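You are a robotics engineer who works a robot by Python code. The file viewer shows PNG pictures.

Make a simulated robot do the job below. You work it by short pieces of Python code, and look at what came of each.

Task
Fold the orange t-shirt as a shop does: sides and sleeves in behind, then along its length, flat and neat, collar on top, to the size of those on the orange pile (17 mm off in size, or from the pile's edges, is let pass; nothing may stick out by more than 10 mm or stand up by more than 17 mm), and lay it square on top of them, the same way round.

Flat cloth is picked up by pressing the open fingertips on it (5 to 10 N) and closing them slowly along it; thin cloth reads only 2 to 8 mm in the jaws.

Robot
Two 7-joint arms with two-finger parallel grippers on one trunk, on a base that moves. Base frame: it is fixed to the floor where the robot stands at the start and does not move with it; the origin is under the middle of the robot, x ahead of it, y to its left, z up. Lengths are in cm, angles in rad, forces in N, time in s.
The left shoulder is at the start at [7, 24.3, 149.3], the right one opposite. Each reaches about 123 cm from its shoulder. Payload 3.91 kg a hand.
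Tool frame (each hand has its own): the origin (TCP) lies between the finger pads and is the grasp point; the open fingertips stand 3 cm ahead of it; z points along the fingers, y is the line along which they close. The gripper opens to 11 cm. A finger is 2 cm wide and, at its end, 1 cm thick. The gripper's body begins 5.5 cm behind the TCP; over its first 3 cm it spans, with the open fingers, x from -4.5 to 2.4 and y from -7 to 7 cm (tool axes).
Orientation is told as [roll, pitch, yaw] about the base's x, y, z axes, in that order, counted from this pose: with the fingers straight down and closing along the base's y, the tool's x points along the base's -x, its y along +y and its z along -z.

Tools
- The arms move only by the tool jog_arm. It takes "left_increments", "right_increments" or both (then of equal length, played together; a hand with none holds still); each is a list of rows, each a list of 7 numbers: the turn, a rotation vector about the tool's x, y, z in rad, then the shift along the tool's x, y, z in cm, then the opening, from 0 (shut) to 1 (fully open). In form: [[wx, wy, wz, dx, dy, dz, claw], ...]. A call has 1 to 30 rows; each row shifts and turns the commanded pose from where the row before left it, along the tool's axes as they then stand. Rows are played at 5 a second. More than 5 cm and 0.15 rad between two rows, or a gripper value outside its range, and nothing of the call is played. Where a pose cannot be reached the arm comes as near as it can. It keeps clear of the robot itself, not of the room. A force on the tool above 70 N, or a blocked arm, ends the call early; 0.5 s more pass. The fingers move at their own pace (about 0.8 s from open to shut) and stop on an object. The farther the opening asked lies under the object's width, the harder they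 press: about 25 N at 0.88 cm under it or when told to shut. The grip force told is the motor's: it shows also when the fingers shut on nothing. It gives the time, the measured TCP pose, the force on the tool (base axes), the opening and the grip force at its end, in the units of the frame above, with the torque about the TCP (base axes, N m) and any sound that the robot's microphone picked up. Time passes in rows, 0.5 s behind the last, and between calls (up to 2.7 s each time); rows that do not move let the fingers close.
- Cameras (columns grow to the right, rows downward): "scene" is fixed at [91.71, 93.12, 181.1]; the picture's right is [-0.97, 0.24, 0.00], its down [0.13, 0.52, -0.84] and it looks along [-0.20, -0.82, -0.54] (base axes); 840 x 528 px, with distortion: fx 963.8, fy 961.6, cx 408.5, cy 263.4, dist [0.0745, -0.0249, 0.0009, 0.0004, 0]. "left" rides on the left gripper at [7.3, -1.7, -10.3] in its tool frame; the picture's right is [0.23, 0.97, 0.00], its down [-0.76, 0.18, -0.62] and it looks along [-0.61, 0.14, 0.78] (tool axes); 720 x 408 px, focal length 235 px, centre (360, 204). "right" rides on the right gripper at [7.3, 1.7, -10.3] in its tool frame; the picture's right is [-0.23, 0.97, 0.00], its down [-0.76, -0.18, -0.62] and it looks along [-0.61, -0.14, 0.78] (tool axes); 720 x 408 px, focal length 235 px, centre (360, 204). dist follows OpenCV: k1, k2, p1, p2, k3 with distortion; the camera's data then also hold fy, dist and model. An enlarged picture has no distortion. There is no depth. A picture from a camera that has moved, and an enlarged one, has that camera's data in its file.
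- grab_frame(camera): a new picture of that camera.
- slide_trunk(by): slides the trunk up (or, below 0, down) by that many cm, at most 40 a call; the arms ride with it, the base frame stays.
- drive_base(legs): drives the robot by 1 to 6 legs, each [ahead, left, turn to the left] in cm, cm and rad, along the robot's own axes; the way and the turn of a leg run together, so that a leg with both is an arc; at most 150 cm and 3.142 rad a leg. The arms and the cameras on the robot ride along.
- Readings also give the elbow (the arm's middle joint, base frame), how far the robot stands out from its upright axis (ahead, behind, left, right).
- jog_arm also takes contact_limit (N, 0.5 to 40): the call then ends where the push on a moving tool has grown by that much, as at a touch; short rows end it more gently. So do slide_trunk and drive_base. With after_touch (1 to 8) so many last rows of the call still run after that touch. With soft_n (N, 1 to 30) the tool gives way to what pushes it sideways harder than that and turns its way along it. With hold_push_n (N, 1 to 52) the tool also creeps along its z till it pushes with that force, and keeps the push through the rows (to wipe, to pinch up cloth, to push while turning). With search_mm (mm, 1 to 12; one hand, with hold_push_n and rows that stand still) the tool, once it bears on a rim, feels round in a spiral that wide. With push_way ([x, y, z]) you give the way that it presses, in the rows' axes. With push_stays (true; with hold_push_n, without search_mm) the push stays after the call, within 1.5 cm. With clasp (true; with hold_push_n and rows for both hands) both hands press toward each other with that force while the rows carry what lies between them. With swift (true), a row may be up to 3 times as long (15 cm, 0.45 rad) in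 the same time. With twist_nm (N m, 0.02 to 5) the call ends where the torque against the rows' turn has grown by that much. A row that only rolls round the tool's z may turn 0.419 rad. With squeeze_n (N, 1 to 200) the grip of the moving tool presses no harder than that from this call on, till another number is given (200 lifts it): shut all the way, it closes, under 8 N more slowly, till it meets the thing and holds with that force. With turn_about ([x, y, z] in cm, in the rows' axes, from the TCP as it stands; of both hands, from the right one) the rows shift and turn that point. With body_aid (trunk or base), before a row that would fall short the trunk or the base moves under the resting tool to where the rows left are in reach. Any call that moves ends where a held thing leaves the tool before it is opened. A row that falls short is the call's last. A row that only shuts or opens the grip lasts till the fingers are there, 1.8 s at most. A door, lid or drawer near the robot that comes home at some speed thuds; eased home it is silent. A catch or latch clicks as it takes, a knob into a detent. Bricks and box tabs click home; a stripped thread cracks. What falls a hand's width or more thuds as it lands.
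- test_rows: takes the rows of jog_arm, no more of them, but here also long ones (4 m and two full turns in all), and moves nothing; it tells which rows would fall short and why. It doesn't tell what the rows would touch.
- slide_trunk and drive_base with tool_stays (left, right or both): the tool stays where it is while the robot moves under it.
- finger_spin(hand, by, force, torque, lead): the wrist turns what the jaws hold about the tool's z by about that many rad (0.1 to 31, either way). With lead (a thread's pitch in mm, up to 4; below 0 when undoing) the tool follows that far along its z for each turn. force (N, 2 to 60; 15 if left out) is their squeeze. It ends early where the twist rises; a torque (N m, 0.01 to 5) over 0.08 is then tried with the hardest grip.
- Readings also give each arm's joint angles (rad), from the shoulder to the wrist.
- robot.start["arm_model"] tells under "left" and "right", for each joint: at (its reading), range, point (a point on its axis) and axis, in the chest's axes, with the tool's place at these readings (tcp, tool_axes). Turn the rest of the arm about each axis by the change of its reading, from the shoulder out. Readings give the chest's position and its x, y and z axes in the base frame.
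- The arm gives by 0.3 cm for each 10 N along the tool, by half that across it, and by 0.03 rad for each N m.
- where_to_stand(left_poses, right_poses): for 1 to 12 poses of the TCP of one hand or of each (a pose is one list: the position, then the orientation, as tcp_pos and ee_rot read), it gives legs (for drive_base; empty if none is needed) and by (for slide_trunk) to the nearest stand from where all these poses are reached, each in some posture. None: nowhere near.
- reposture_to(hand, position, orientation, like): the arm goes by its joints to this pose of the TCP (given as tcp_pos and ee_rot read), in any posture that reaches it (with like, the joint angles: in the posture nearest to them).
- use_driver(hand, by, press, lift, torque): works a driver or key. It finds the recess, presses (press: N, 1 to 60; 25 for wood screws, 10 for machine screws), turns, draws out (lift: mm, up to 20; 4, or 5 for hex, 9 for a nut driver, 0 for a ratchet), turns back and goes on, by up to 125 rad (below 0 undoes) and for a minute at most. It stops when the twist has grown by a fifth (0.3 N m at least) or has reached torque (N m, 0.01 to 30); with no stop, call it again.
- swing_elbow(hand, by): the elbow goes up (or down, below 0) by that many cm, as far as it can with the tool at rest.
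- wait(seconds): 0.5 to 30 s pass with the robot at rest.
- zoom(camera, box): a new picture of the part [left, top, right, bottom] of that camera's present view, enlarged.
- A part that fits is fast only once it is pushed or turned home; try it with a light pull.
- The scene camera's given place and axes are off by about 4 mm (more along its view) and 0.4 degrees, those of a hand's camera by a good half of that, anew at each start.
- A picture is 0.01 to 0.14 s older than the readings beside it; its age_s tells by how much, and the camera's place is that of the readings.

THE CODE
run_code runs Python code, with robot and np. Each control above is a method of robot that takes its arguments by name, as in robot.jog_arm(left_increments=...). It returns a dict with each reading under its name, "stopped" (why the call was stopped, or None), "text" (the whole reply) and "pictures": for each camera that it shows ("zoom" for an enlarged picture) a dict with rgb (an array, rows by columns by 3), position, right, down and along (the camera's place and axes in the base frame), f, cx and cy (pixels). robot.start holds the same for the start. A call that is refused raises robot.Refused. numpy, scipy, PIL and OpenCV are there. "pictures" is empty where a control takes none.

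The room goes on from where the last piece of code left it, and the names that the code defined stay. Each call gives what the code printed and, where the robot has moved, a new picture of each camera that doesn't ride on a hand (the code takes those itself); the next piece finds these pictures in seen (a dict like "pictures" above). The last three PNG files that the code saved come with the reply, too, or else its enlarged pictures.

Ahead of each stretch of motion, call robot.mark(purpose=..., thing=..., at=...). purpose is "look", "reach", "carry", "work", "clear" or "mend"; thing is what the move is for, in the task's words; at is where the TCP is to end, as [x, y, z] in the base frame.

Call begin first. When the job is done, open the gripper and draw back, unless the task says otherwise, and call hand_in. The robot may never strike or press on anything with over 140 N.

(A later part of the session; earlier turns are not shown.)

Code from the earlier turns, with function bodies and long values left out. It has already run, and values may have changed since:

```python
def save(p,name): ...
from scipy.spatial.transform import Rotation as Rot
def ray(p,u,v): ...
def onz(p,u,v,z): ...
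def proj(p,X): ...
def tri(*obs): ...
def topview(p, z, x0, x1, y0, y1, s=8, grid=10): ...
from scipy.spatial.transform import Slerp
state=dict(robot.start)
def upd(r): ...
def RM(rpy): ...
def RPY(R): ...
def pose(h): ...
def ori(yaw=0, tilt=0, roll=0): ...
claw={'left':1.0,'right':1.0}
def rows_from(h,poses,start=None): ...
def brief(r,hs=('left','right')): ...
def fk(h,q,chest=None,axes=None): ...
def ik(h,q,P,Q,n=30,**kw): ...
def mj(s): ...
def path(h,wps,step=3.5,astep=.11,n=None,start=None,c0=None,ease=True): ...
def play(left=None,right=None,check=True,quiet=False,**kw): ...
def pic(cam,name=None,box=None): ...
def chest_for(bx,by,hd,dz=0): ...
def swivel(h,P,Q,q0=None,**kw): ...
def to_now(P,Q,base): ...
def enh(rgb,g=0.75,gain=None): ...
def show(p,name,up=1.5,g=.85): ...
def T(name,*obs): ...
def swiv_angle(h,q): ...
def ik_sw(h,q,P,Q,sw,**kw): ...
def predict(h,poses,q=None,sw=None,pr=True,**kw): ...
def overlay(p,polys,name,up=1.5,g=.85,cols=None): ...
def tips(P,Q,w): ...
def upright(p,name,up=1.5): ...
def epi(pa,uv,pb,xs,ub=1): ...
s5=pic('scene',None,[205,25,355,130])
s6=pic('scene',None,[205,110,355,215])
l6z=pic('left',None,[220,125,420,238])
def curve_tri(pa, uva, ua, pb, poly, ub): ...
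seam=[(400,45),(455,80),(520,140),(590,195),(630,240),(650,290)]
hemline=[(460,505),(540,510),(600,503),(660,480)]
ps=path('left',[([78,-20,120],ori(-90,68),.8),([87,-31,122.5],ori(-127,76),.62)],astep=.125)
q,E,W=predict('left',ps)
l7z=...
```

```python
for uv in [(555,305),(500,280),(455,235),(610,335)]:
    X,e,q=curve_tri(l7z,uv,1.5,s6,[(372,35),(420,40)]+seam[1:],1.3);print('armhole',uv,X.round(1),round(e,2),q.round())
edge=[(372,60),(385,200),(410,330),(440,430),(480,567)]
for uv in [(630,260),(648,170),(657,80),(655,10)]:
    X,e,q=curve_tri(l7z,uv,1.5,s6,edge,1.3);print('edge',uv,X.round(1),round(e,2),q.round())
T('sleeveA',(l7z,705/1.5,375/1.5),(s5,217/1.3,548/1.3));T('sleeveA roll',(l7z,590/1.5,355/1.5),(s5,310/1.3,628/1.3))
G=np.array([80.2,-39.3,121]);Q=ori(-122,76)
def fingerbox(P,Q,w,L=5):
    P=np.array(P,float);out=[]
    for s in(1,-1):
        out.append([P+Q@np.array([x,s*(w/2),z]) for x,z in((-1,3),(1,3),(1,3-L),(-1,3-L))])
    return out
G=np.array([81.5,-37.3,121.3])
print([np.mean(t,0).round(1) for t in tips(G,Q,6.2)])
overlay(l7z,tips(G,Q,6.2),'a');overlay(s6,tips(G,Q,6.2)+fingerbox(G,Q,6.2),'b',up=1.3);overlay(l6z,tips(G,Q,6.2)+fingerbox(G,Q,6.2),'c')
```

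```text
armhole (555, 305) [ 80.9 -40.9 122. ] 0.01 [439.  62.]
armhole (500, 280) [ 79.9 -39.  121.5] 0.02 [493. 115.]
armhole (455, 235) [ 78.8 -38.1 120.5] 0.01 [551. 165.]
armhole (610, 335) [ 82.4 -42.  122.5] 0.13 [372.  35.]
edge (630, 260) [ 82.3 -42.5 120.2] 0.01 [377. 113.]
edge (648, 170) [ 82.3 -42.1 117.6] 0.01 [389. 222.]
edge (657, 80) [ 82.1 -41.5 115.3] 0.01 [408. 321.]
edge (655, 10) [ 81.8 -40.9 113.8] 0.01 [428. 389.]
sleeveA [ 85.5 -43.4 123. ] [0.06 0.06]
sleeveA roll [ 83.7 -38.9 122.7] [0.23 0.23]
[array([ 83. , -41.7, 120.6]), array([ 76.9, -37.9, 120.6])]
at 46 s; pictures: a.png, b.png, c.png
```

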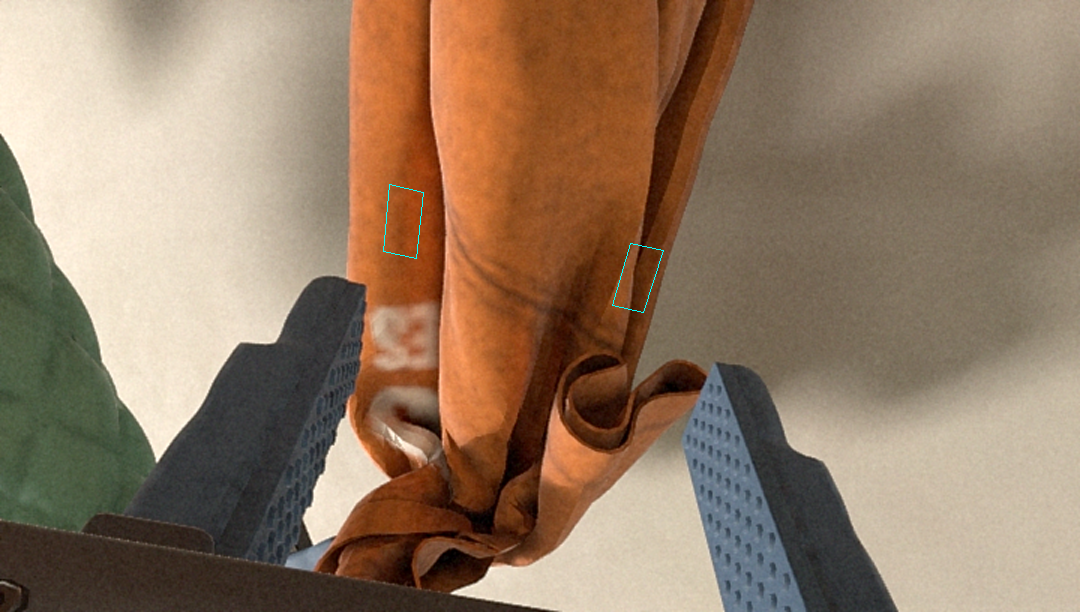

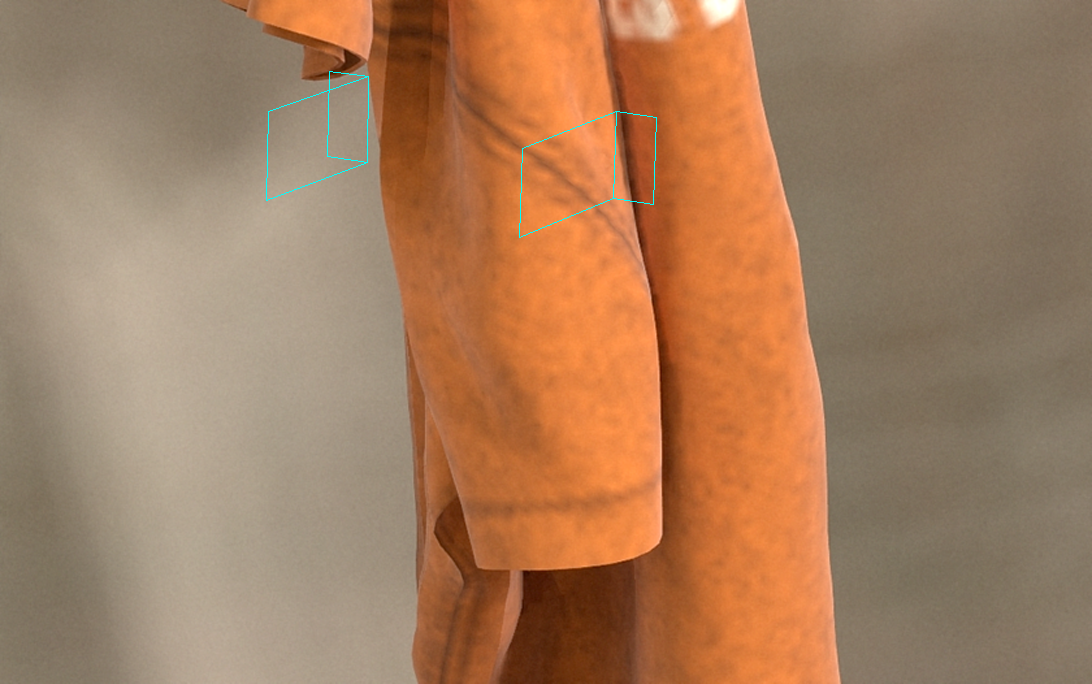

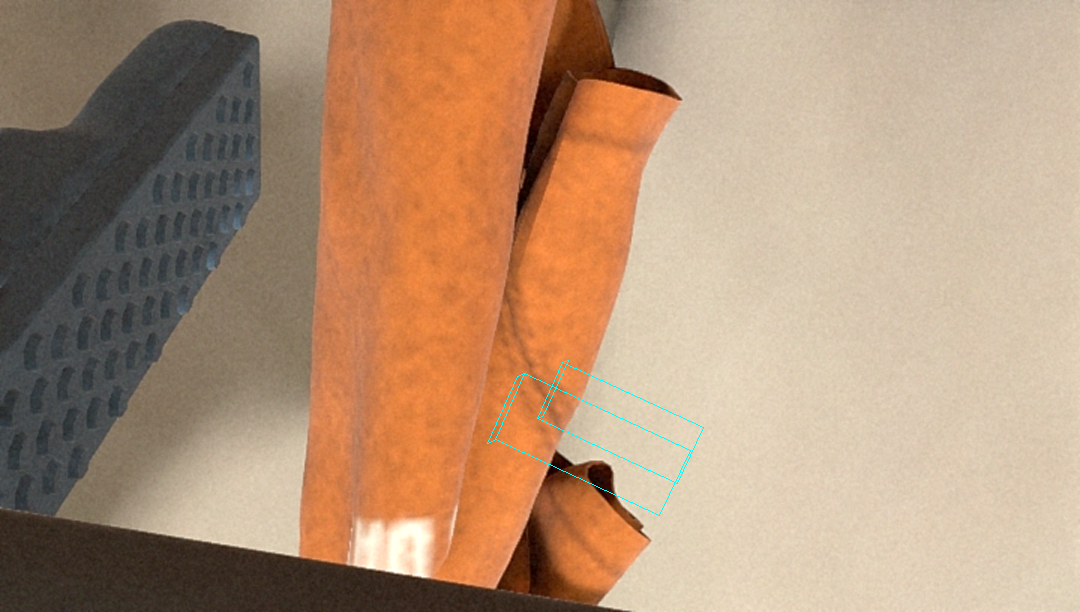

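```python
for P in ([70,-30,126],[72,-28,124],[68,-32,124]):
    for hd in (45,60,75):
        Q=ori(-90+hd,0,48)
        s=swivel('right',P,Q)
        if not s: print(P,hd,'none');continue
        E=np.array([e for _,e in s]);i=E[:,1].argmax()
        W=fk('right',s[i][0])[2][5]
        print(P,hd,'most in',E[i].round(),'sw',round(swiv_angle('right',s[i][0])),s[i][0].round(2),'wrist',W.round(),robot.test_rows(right_increments=rows_from('right',path('right',[(P,Q,0)])))['text'][:90])
```

```text
[70, -30, 126] 45 most in [ 31. -26. 100.] sw 2 [ 0.37 -0.08 -0.08  2.15  0.81 -1.99  0.93] wrist [ 60. -40. 139.] every row is in reach
[70, -30, 126] 60 most in [ 31. -33. 102.] sw -6 [ 0.43  0.05 -0.15  2.07  1.07 -1.99  0.87] wrist [ 63. -42. 139.] every row is in reach
[70, -30, 126] 75 most in [ 31. -40. 104.] sw -15 [ 0.5   0.15 -0.24  1.99  1.31 -1.99  0.77] wrist [ 66. -44. 139.] every row is in reach
[72, -28, 124] 45 most in [ 32. -22. 100.] sw 7 [ 0.34 -0.16 -0.09  2.12  0.71 -1.98  0.85] wrist [ 62. -38. 137.] every row is in reach
[72, -28, 124] 60 most in [ 32. -30. 101.] sw -3 [ 0.41 -0.02 -0.15  2.04  0.98 -1.99  0.81] wrist [ 65. -40. 137.] every row is in reach
[72, -28, 124] 75 most in [ 32. -37. 103.] sw -12 [ 0.48  0.1  -0.25  1.95  1.23 -1.99  0.73] wrist [ 68. -42. 137.] every row is in reach
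[68, -32, 124] 45 most in [ 29. -26.  99.] sw 2 [ 0.32 -0.06 -0.04  2.17  0.83 -1.99  0.88] wrist [ 58. -42. 137.] every row is in reach
[68, -32, 124] 60 most in [ 28. -34. 101.] sw -7 [ 0.38  0.07 -0.11  2.09  1.09 -1.99  0.83] wrist [ 61. -44. 137.] every row is in reach
[68, -32, 124] 75 most in [ 28. -40. 103.] sw -15 [ 0.45  0.19 -0.21  2.    1.32 -1.99  0.73] wrist [ 64. -46. 137.] every row is in reach
at 46 s; pictures: scene
```

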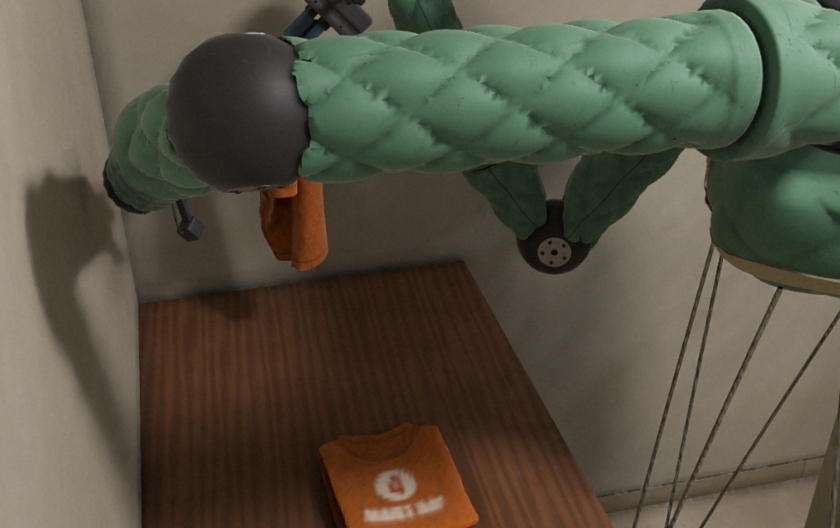

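```python
n=14
psR=path('right',[([68,-35,127],ori(-20,0,48),0)],n=n);psL=path('left',[([81,-22.5,116],ori(-140,78),.5)],n=n)
q,E,W=predict('right',psR);q2,E2,W2=predict('left',psL)
robot.mark(purpose='reach',thing='other shoulder of the orange t-shirt',at=[81,-22.5,116])
if E[:,1].min()>-48 and W[:,1].min()>-52 and W2[:,0].max()<99:
    r=play(left=psL,right=psR)
    r=upd(robot.wait(seconds=1))
    l8=pic('left','a');l8z=pic('left',None,[190,30,530,223]);show(l8z,'b');r8=pic('right','c')
```

```text
right elbow ymin -42 xmax 38 zmin 103 end [ 29. -42. 104.] wrist ymin -48 xmax 63 maxerr 0.0 q [ 0.49  0.21 -0.16  2.01  1.33 -1.99  0.8 ] sw -15
left elbow ymin 26 xmax 87 zmin 148 end [ 87.  30. 148.] wrist ymin -16 xmax 98 maxerr 0.0 q [ 1.61  0.68 -2.2   1.63  0.15  0.98  0.98] sw 117
t 49.1 stopped: None
  left p [80.96, -22.52, 115.96] rot [0.007, -1.363, -2.45] F [1.2, 0.0, 1.9] w 5.42 gf 0.1 elb [85.7, 30.3, 149.1] q [1.611, 0.696, -2.199, 1.651, 0.143, 0.972, 0.972]
  right p [68.06, -35.02, 126.93] rot [0.843, -0.003, -0.349] F [-0.9, -0.3, 0.2] w 0.48 gf 24.5 elb [23.0, -52.4, 109.1] q [0.546, 0.44, -0.361, 2.033, 1.478, -1.723, 0.85]
  base [13.91, 5.14, -0.508] chest [15.47, 4.59, 149.46] out [86.0, 27.0, 67.0, 55.0]
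at 50 s; pictures: scene, a.png, b.png, c.png
```

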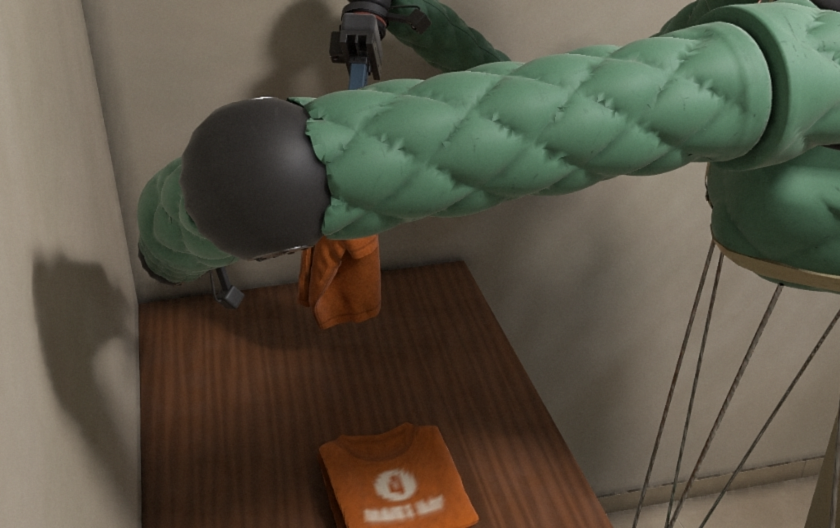

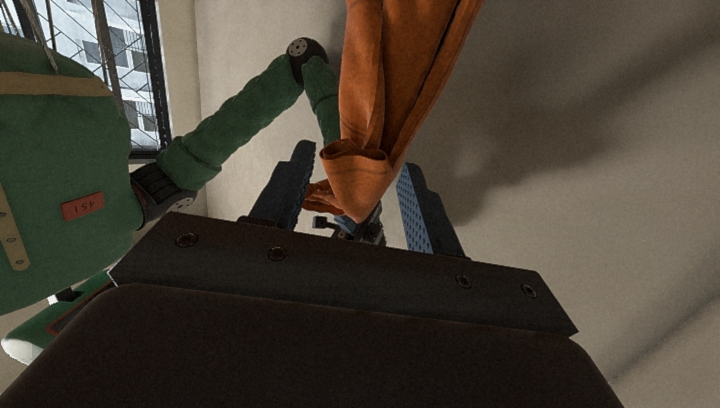

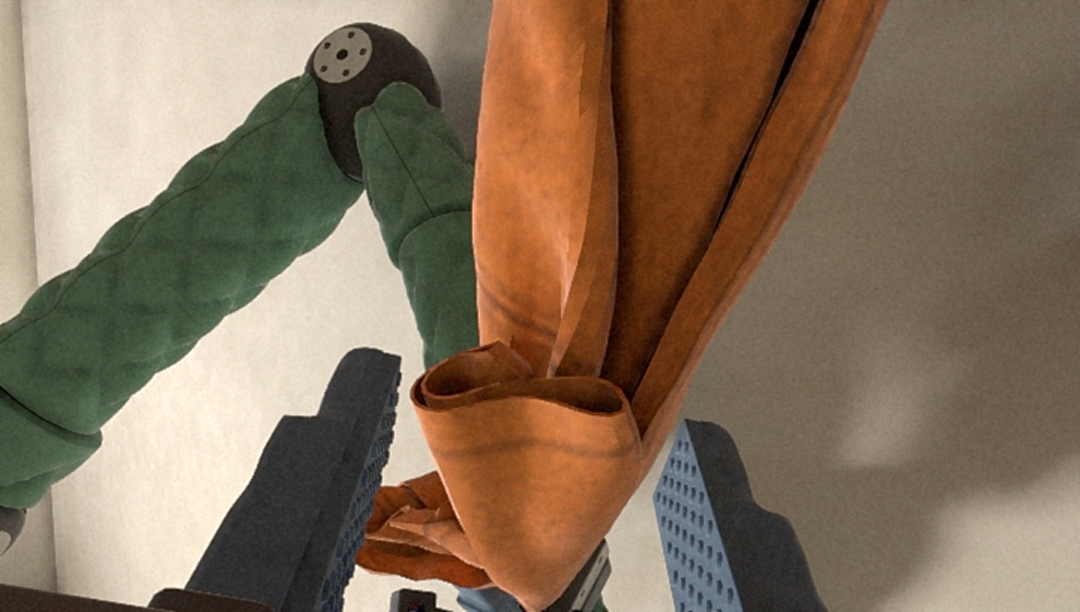

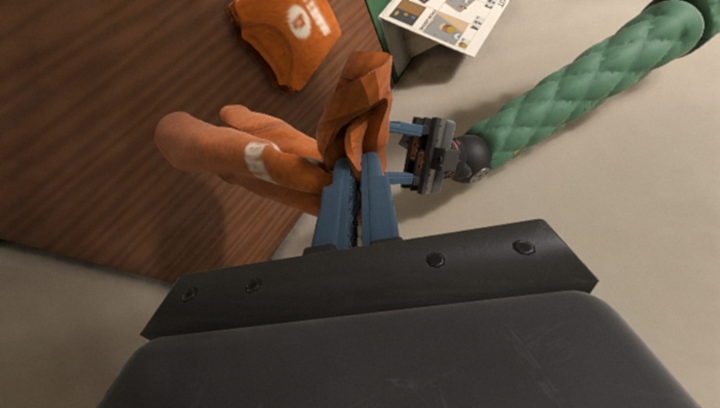

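```python
p0=np.array([75.97,-39.92,134.09]);Q0=RM([0.838,-0.005,-1.571]);p1,Q1=pose('right')
def mv(X): return Q1@Q0.T@(np.array(X)-p0)+p1
pts=[mv(x) for x in ([82.4,-42,122.5],[82.3,-42.5,120.2],[82.3,-42.1,117.6],[82.1,-41.5,115.3],[80.9,-40.9,122],[79.9,-39,121.5],[78.8,-38.1,120.5],[85.5,-43.4,123],[83.7,-38.9,122.7])]
print(np.round(pts,1))
# second view for stereo: earlier left picture moved with the shirt
def moved(p):
    q=dict(p);M=Q1@Q0.T
    q['position']=mv(p['position'])
    for k in('right','down','along'): q[k]=M@np.array(p[k])
    return q
l7m=moved(l7z);s6m=moved(s6)
T('armhole at top',(l8z,565/1.5,340/1.5),(l7m,615/1.5,338/1.5))
T('sleeve A corner',(l8z,630/1.5,400/1.5),(l7m,705/1.5,375/1.5))
for uv in [(600,250),(600,150),(600,50),(700,300),(760,200),(650,300),(700,150)]:
    o,d=ray(l8z,uv[0]/1.5,uv[1]/1.5);print(uv,[( (o+d*t).round(1).tolist(),(proj(l7m,o+d*t)[0]*1.5).round().tolist()) for t in (19,21,23,25)])
G=np.array([72.6,-29.6,112.6]);Q=ori(-143,80)
overlay(l8z,[[x] for x in pts]+tips(G,Q,4.2),'a');overlay(l7m,[[x] for x in pts]+tips(G,Q,4.2),'b')
```

```text
[[ 72.3 -29.7 115.4]
 [ 72.7 -29.9 113.1]
 [ 72.3 -29.8 110.5]
 [ 71.7 -29.7 108.2]
 [ 70.7 -30.7 114.9]
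 [ 68.6 -31.  114.4]
 [ 67.4 -31.7 113.4]
 [ 74.6 -27.2 115.9]
 [ 69.8 -27.4 115.6]]
armhole at top [ 73.2 -30.3 115.3] [0.44 0.44]
sleeve A corner [ 76.9 -29.2 115.9] [0.61 0.61]
(600, 250) [([76.1, -27.8, 112.0], [761.0, 251.0]), ([74.8, -29.3, 112.1], [699.0, 239.0]), ([73.4, -30.8, 112.2], [637.0, 228.0]), ([72.1, -32.3, 112.3], [577.0, 217.0])]
(600, 150) [([75.7, -27.5, 109.9], [785.0, 184.0]), ([74.3, -28.9, 109.8], [721.0, 165.0]), ([73.0, -30.3, 109.7], [657.0, 146.0]), ([71.6, -31.8, 109.6], [594.0, 127.0])]
(600, 50) [([75.5, -27.0, 108.2], [815.0, 119.0]), ([74.1, -28.4, 107.9], [750.0, 92.0]), ([72.7, -29.8, 107.6], [685.0, 65.0]), ([71.3, -31.2, 107.3], [620.0, 38.0])]
(700, 300) [([78.2, -29.4, 112.5], [757.0, 262.0]), ([77.0, -31.0, 112.6], [700.0, 253.0]), ([75.9, -32.7, 112.8], [646.0, 244.0]), ([74.8, -34.3, 113.0], [594.0, 235.0])]
(760, 200) [([78.6, -29.8, 110.1], [779.0, 193.0]), ([77.6, -31.4, 110.1], [723.0, 178.0]), ([76.5, -33.1, 110.0], [670.0, 163.0]), ([75.4, -34.8, 109.9], [618.0, 148.0])]
(650, 300) [([77.3, -28.7, 112.8], [754.0, 273.0]), ([76.0, -30.3, 112.9], [695.0, 264.0]), ([74.8, -31.8, 113.1], [638.0, 255.0]), ([73.6, -33.4, 113.3], [582.0, 247.0])]
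(700, 150) [([77.4, -28.8, 109.5], [786.0, 170.0]), ([76.2, -30.4, 109.3], [727.0, 151.0]), ([75.0, -32.0, 109.2], [669.0, 133.0]), ([73.8, -33.6, 109.0], [613.0, 115.0])]
at 50 s; pictures: a.png, b.png
```

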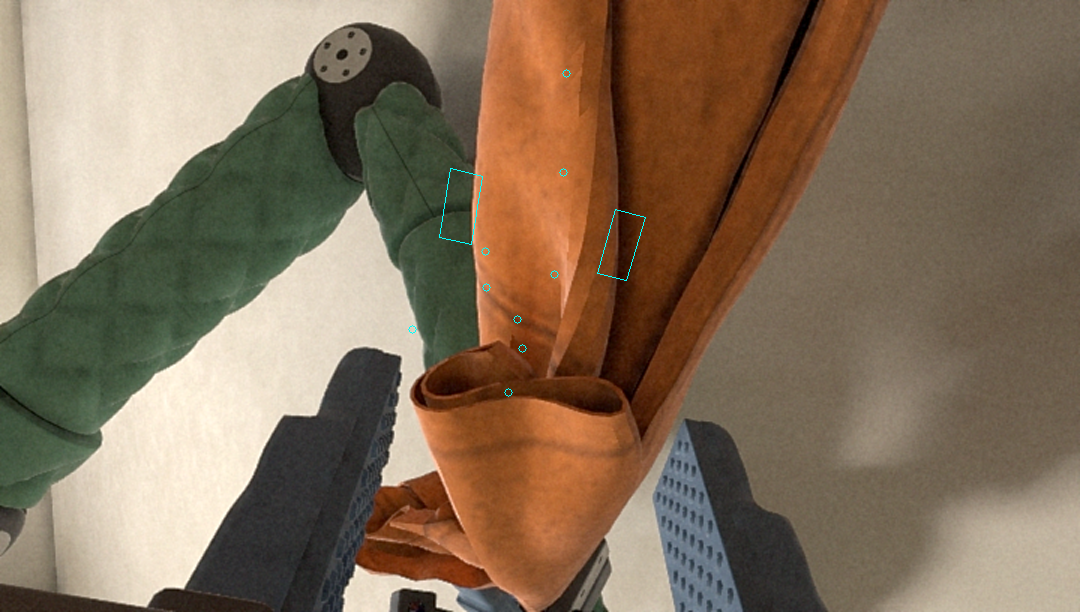

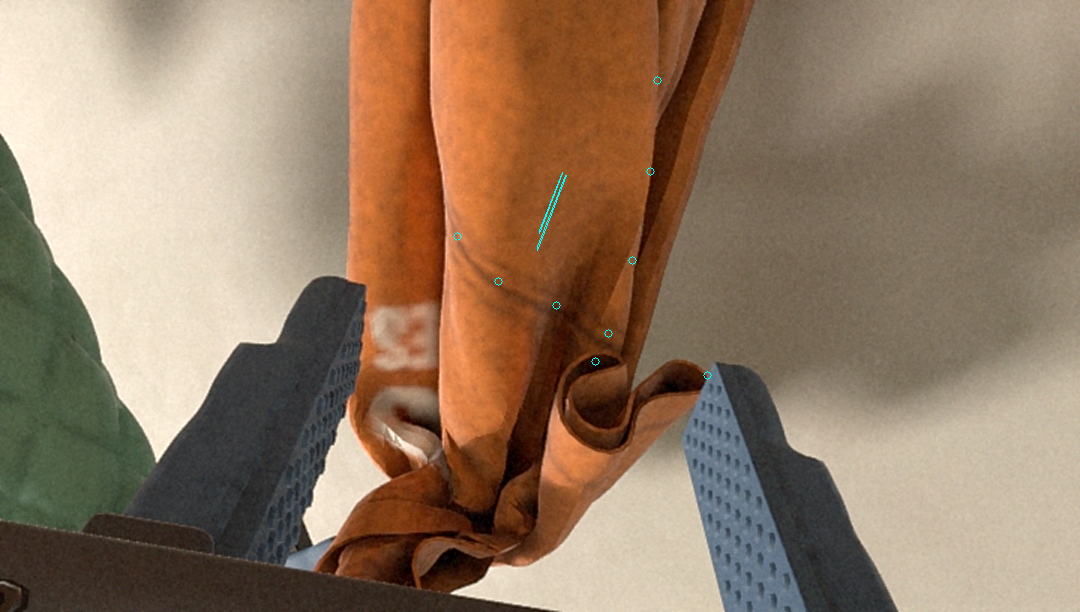

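```python
G=np.array([73.3,-30.15,112.8]);Q=ori(-143,80);d=Q[:,2]
ps=path('left',[(G-6*d,Q,.42),(G,Q,.4)],step=1.8)
robot.mark(purpose='reach',thing='other shoulder of the orange t-shirt',at=list(G))
r=play(left=ps)
l9=pic('left',None,[190,30,530,223]);show(l9,'a');r9=pic('right',None,[200,60,480,219]);show(r9,'b')
```

```text
t 53.1 stopped: None
  left p [73.29, -30.18, 112.77] rot [0.004, -1.402, -2.499] F [1.2, 0.1, 2.0] w 4.3 gf 0.1 elb [86.0, 23.0, 145.1] q [1.522, 0.562, -2.145, 1.644, 0.18, 0.892, 0.932]
  base [13.91, 5.14, -0.508] chest [15.43, 4.44, 149.31] out [83.0, 27.0, 60.0, 55.0]
at 54 s; pictures: scene, a.png, b.png
```

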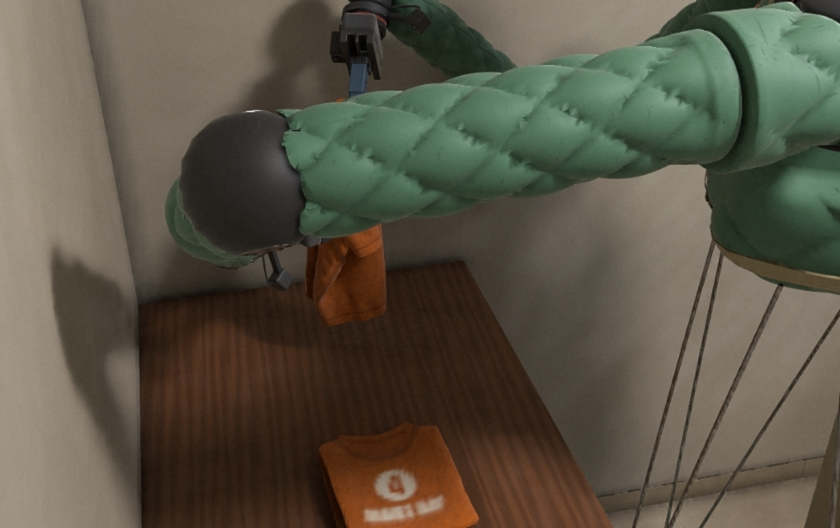

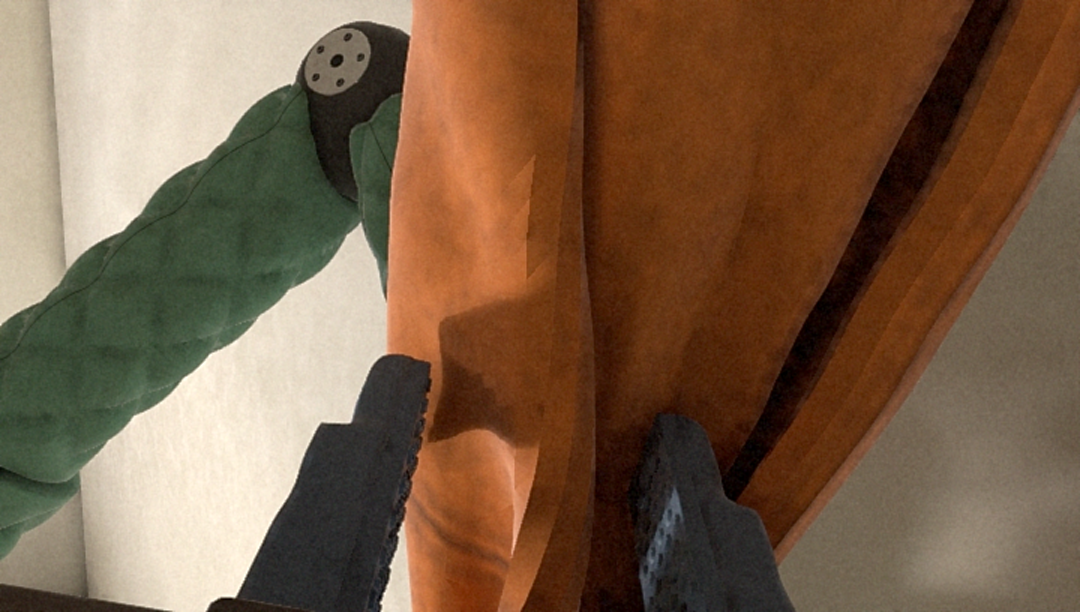

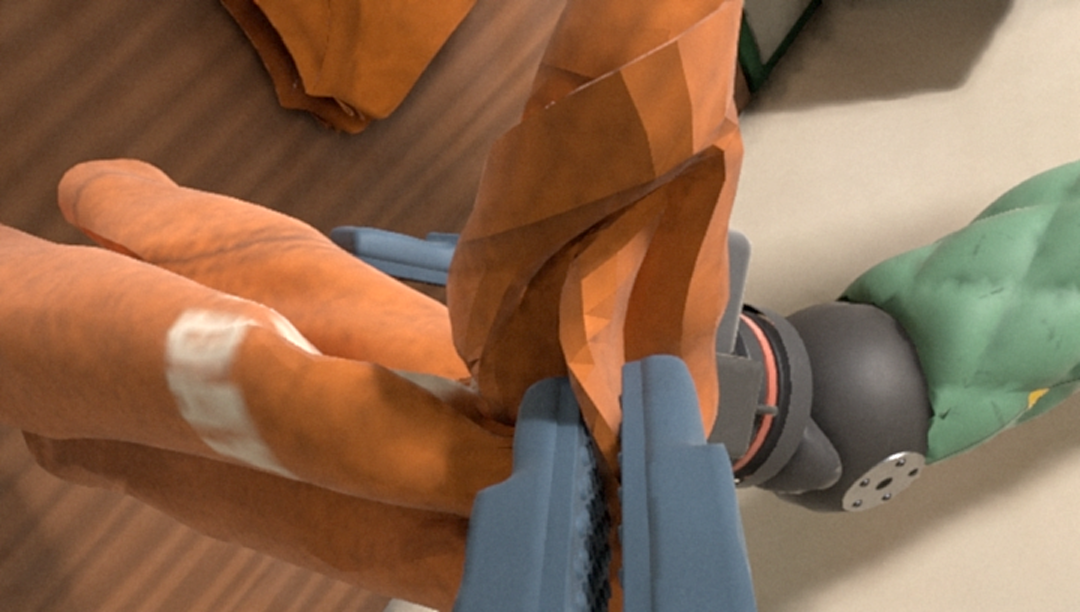

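```python
robot.mark(purpose='work',thing='pinch the other shoulder of the orange t-shirt',at=[73.1,-30.3,112.7])
rows=[[0,0,0,0,0,.1,float(c)] for c in (.32,.24,.16,.08)]+[[0,0,0,0,0,0,0]]*3
r=upd(robot.jog_arm(left_increments=rows));claw['left']=0;brief(r,['left'])
l9=pic('left',None,[190,30,530,223]);show(l9,'a')
```

```text
t 60.3 stopped: None
  left p [73.01, -30.41, 112.74] rot [0.024, -1.398, -2.52] F [1.2, 0.1, 2.0] w 0.62 gf 10.0 elb [86.0, 22.8, 145.0] q [1.52, 0.559, -2.143, 1.646, 0.178, 0.885, 0.93]
  base [13.91, 5.14, -0.508] chest [15.43, 4.44, 149.31] out [83.0, 27.0, 60.0, 55.0]
at 60 s; pictures: scene, a.png
```

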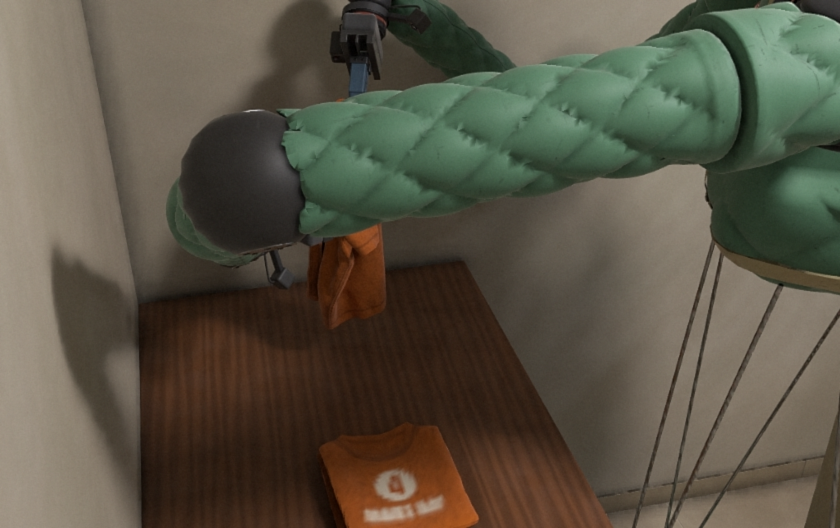

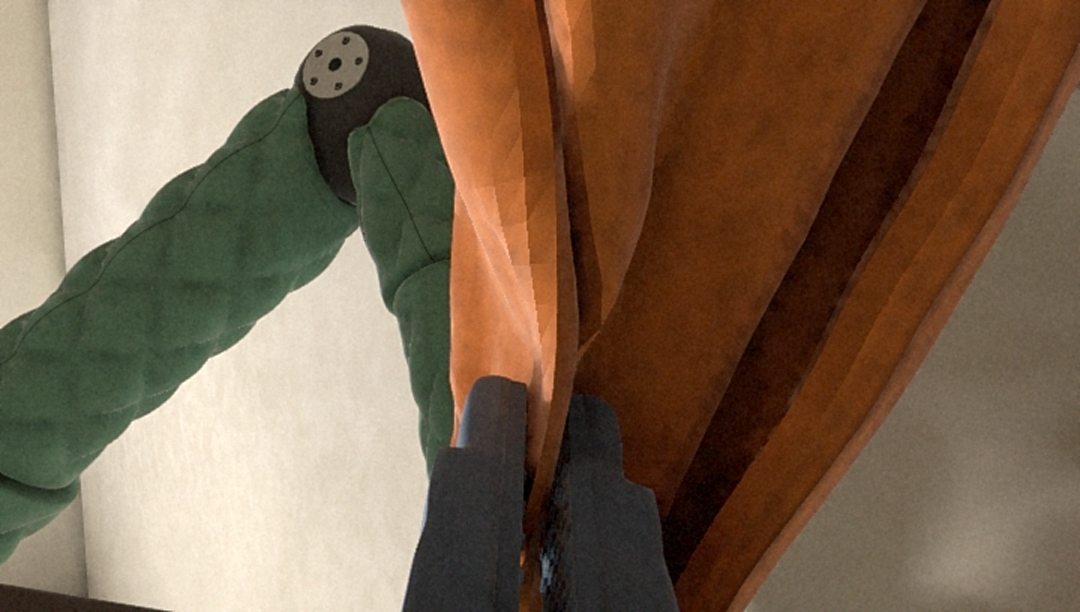

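```python
n=18
psR=path('right',[([71,-37,127],ori(-90,0,60),0)],n=n);psL=path('left',[([74,-21,117],ori(-120,45,15),0),([72,-16,125],ori(-90,5,35),0)],n=n)
q,E,W=predict('right',psR);print(E[:,1].round(1));q2,E2,W2=predict('left',psL)
def tipd(a,b): return np.array([np.linalg.norm(x[0]+2*x[1][:,2]-y[0]-2*y[1][:,2]) for x,y in zip(a,b)]).round(1)
print(tipd(psL,psR))
print(robot.test_rows(left_increments=rows_from('left',psL),right_increments=rows_from('right',psR))['text'])
print(swiv_angle('right',state['right_joint angles']))
```

```text
right elbow ymin -52 xmax 23 zmin 105 end [ 18. -49. 105.] wrist ymin -48 xmax 62 maxerr 0.0 q [ 0.39  0.43 -0.44  2.28  0.44 -1.31  1.85] sw -32
[-52.2 -51.9 -52.2 -51.8 -51.9 -51.4 -51.4 -50.8 -50.9 -50.6 -50.3 -50.
 -49.7 -49.4 -49.2 -49.  -48.8 -48.6]
left elbow ymin 19 xmax 87 zmin 145 end [ 82.  19. 170.] wrist ymin -18 xmax 87 maxerr 0.0 q [ 2.06  0.45 -2.29  2.33  1.04 -1.31  0.93] sw 126
[13.6 13.6 13.6 13.8 14.1 14.6 15.2 16.  16.6 16.8 17.1 17.6 18.1 18.7
 19.3 19.9 20.5 21. ]
every row is in reach
-32.174150037157666
at 60 s; pictures: scene
```

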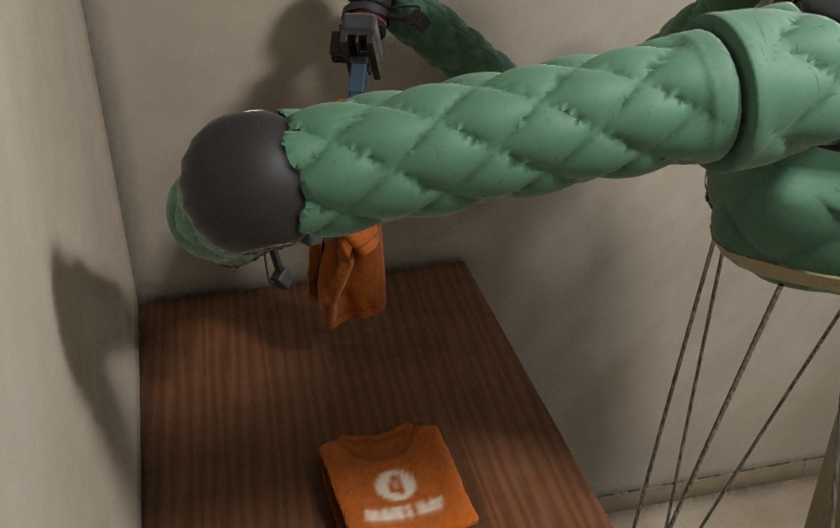

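```python
robot.mark(purpose='work',thing='spread the orange t-shirt by its shoulders',at=[72,-16,125])
r=upd(robot.swing_elbow(hand='right',by=-3));brief(r,['right'])
psR=path('right',[([71,-37,127],ori(-90,0,60),0)],n=n);psL=path('left',[([74,-21,117],ori(-120,45,15),0),([72,-16,125],ori(-90,5,35),0)],n=n)
r=play(left=psL,right=psR)
l10=pic('left','a');r10=pic('right','b')
```

```text
t 61.2 stopped: None
  right p [68.06, -34.98, 126.97] rot [0.845, -0.004, -0.351] F [-0.9, -0.2, -0.2] w 0.48 gf 25.0 elb [25.9, -46.2, 105.5] q [0.503, 0.297, -0.239, 2.035, 1.388, -1.883, 0.833]
  base [13.91, 5.14, -0.508] chest [15.5, 4.58, 149.28] out [83.0, 27.0, 60.0, 47.0]
t 65.6 stopped: None
  left p [71.99, -16.23, 125.0] rot [0.607, -0.089, -1.569] F [-1.5, -4.7, 0.4] w 0.5 gf 25.4 elb [80.8, 18.6, 172.5] q [2.098, 0.426, -2.318, 2.342, 1.051, -1.281, 0.955]
  right p [70.99, -36.94, 126.9] rot [1.047, 0.0, -1.569] F [0.0, 4.9, 0.4] w 0.41 gf 23.2 elb [20.4, -37.2, 99.4] q [0.297, 0.201, -0.276, 2.295, 0.384, -1.433, 1.611]
  base [13.91, 5.14, -0.508] chest [15.27, 4.63, 149.18] out [73.0, 27.0, 54.0, 42.0]
at 66 s; pictures: scene, a.png, b.png
```

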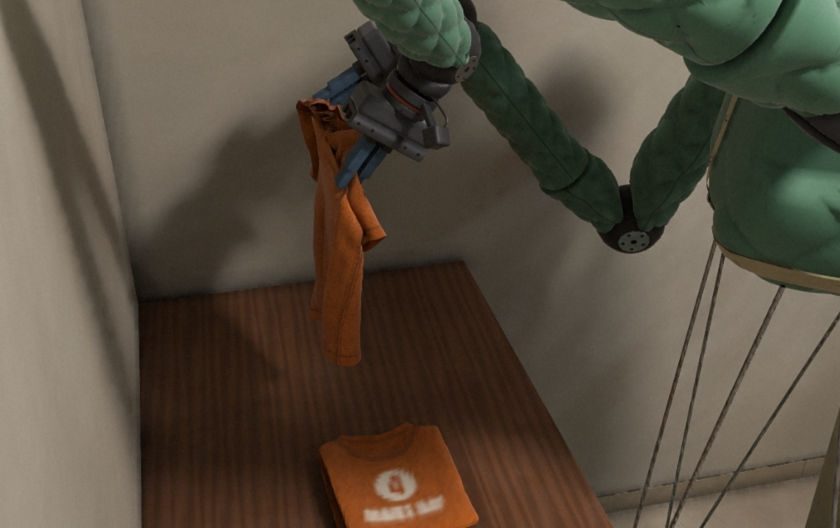

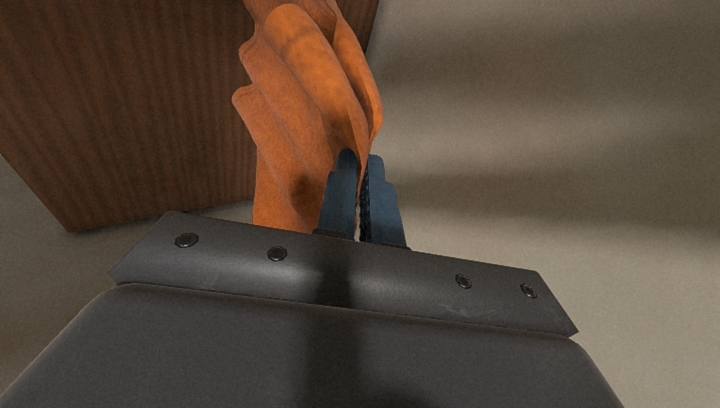

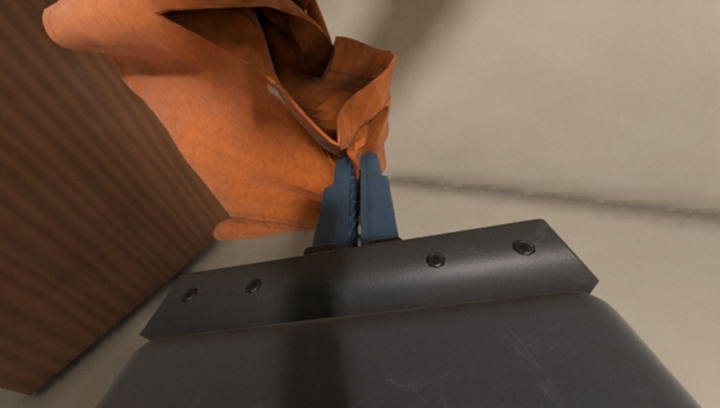

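```python
s10=pic('scene',None,[270,75,400,200]);show(s10,'a',1.5)
r10z=pic('right',None,[120,0,440,181]);show(r10z,'b')
s11=pic('scene',None,[250,170,430,380]);show(s11,'c',1.5)
```

```text
at 70 s; pictures: a.png, b.png, c.png
```

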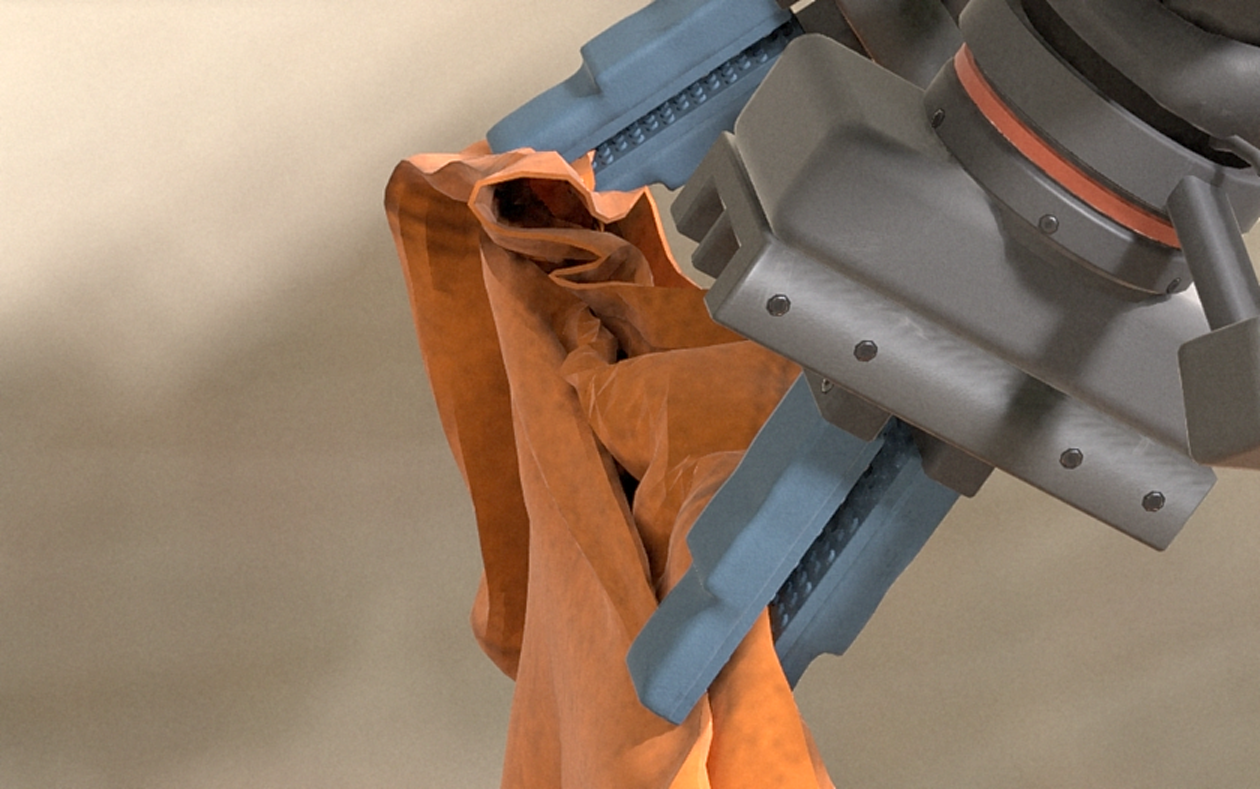

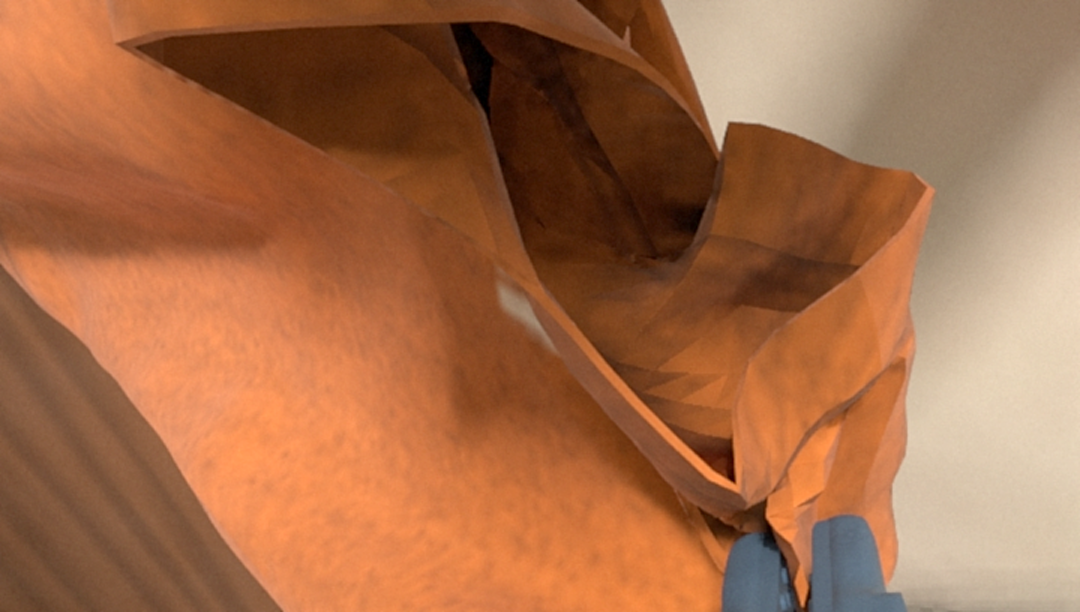

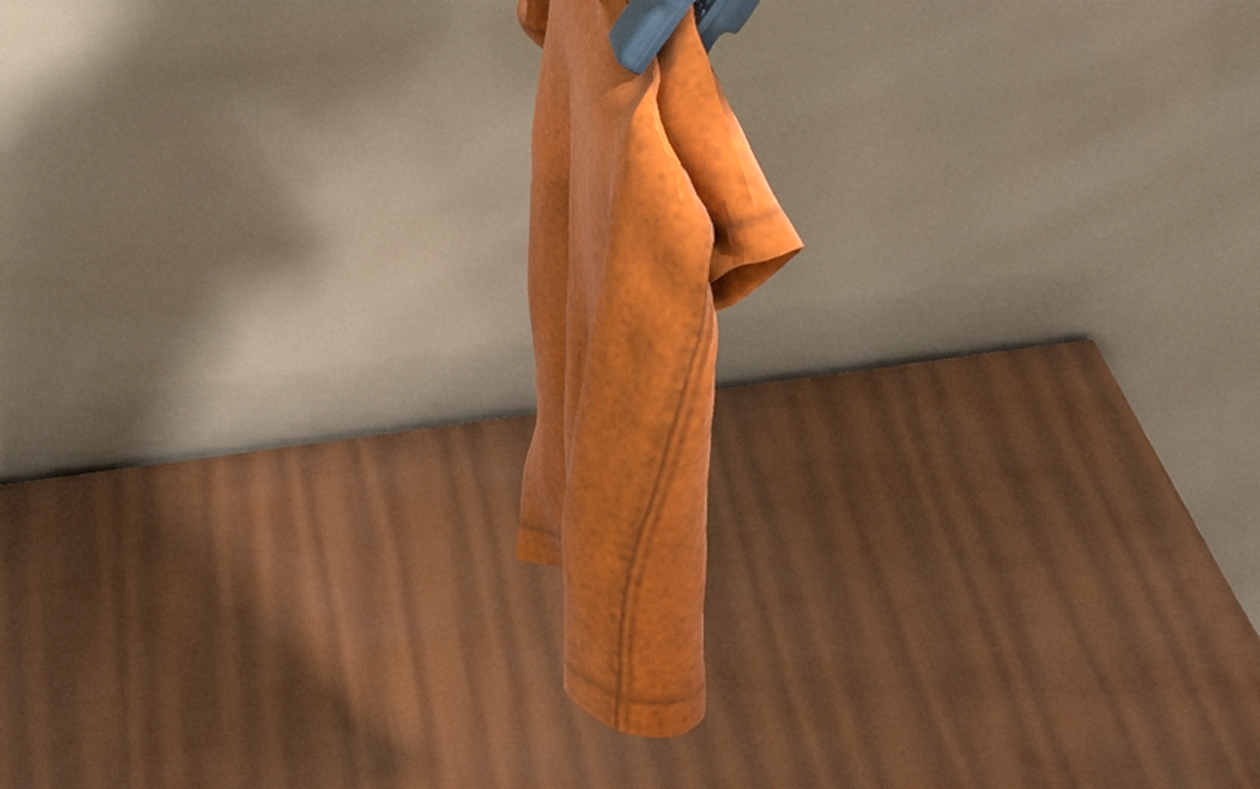

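```python
sc=pic('scene')
for uv,y in (((343,365),-17),((313,320),-37)):
    o,d=ray(sc,*uv);print((o+d*(y-o[1])/d[1]).round(1))
def tcp_for(tip,Q): return np.array(tip,float)-3*Q[:,2]
def pair_path(keys,n):
    """keys: list of (tipL,QL,tipR,QR); same timing for both"""
    pl,Ql=pose('left');pr,Qr=pose('right')
    K=[(pl+3*Ql[:,2],Ql,pr+3*Qr[:,2],Qr)]+keys
    Ls=[max(np.linalg.norm(np.array(K[i+1][j])-K[i][j]) for j in(0,2))/3.0 for i in range(len(keys))]
    As=[max(Rot.from_matrix(K[i][j].T@K[i+1][j]).magnitude() for j in(1,3))/.11 for i in range(len(keys))]
    S=np.r_[0,np.cumsum(np.maximum(np.maximum(Ls,As),1e-3))]
    if n is None: n=int(np.ceil(S[-1]*1.15))
    u=np.arange(1,n+1)/n;u=.6*u+.4*mj(u);s=np.clip(u*S[-1],0,S[-1]);out=[]
    for j,h in((0,'left'),(2,'right')):
        P=np.array([k[j] for k in K],float);sl=Slerp(S,Rot.from_matrix(np.array([k[j+1] for k in K])))
        out.append([(tcp_for([np.interp(x,S,P[:,k]) for k in range(3)],sl(x).as_matrix()),sl(x).as_matrix(),claw[h]) for x in s])
    return out
def tip(h):
    p,Q=pose(h);return p+3*Q[:,2]
print(tip('left'),tip('right'))
def K(x,z,pl,pr,yl=-24.5,yr=-44.7,dxr=0,dzr=1): return ([x,yl,z],ori(-90,5,pl),[x+dxr,yr,z+dzr],ori(-90,0,pr))
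psL,psR=pair_path([K(88,121,45,62),K(92,116,45,60)],None)
print(len(psL));q,E,W=predict('right',psR);q2,E2,W2=predict('left',psL)
print(robot.test_rows(left_increments=rows_from('left',psL),right_increments=rows_from('right',psR))['text'])
```

```text
[ 74.4 -17.   92.7]
[ 76.  -37.   87.1]
[ 73.70160849 -16.44594024 122.5456638 ] [ 73.58777564 -36.93533354 125.39948678]
9
right elbow ymin -39 xmax 30 zmin 100 end [ 30. -38. 103.] wrist ymin -45 xmax 73 maxerr 0.0 q [ 0.48  0.14 -0.3   1.76  0.43 -1.12  1.46] sw -15
left elbow ymin 15 xmax 84 zmin 163 end [ 84.  15. 163.] wrist ymin -23 xmax 76 maxerr 0.0 q [ 1.91  0.37 -2.35  1.91  0.86 -1.22  0.78] sw 129
every row is in reach
at 73 s; pictures: scene
```

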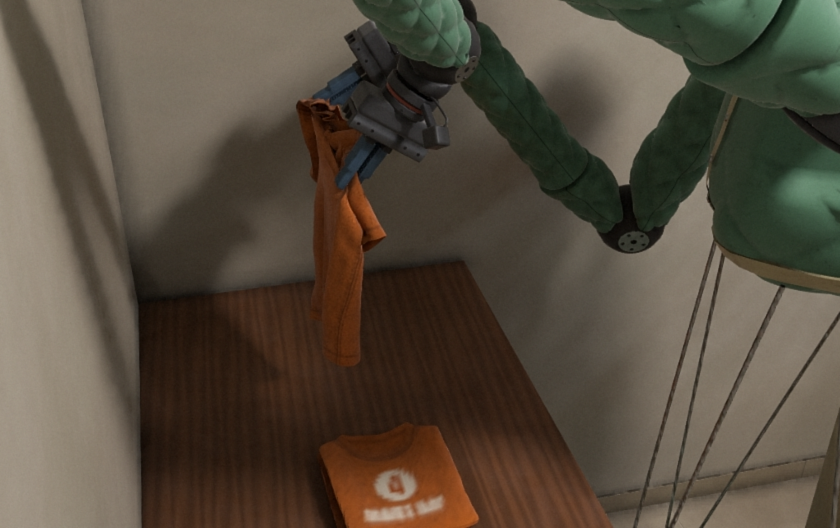

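```python
psL,psR=pair_path([K(89,121,45,62,dzr=2),K(91,115,45,60,dzr=2),K(86,107,45,55,dzr=1.5),K(70,93,40,45),K(60,86,35,36,dzr=.5),K(55,83,30,30,dzr=0)],None)
print(len(psL));q,E,W=predict('right',psR);q2,E2,W2=predict('left',psL)
robot.mark(purpose='carry',thing='lay the orange t-shirt face down',at=list(psL[-1][0]))
if E[:,1].min()>-46:
    r=play(left=psL,right=psR)
    l11=pic('left','a');r11=pic('right','b')
```

```text
29
right elbow ymin -39 xmax 30 zmin 96 end [ -2. -25.  97.] wrist ymin -45 xmax 72 maxerr 0.0 q [-0.19  0.2  -0.05  1.96  0.39 -1.27  1.17] sw -16
left elbow ymin -10 xmax 84 zmin 140 end [ 74. -10. 140.] wrist ymin -23 xmax 75 maxerr 0.0 q [ 1.46 -0.13 -2.55  1.89  0.77 -1.24  1.43] sw 127
t 79.9 stopped: None
  left p [53.43, -24.09, 85.56] rot [0.527, -0.08, -1.574] F [-1.1, -4.3, -0.3] w 0.48 gf 25.1 elb [77.8, 4.4, 127.0] q [1.185, 0.164, -2.224, 1.909, 0.548, -1.518, 1.093]
  right p [53.3, -44.85, 85.66] rot [0.527, 0.003, -1.571] F [0.5, 4.2, 0.7] w 0.41 gf 22.3 elb [-6.1, -36.4, 100.0] q [-0.164, 0.433, -0.236, 1.979, 0.447, -1.164, 1.428]
  base [13.91, 5.14, -0.508] chest [14.82, 4.44, 149.27] out [66.0, 27.0, 39.0, 55.0]
at 80 s; pictures: scene, a.png, b.png
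```

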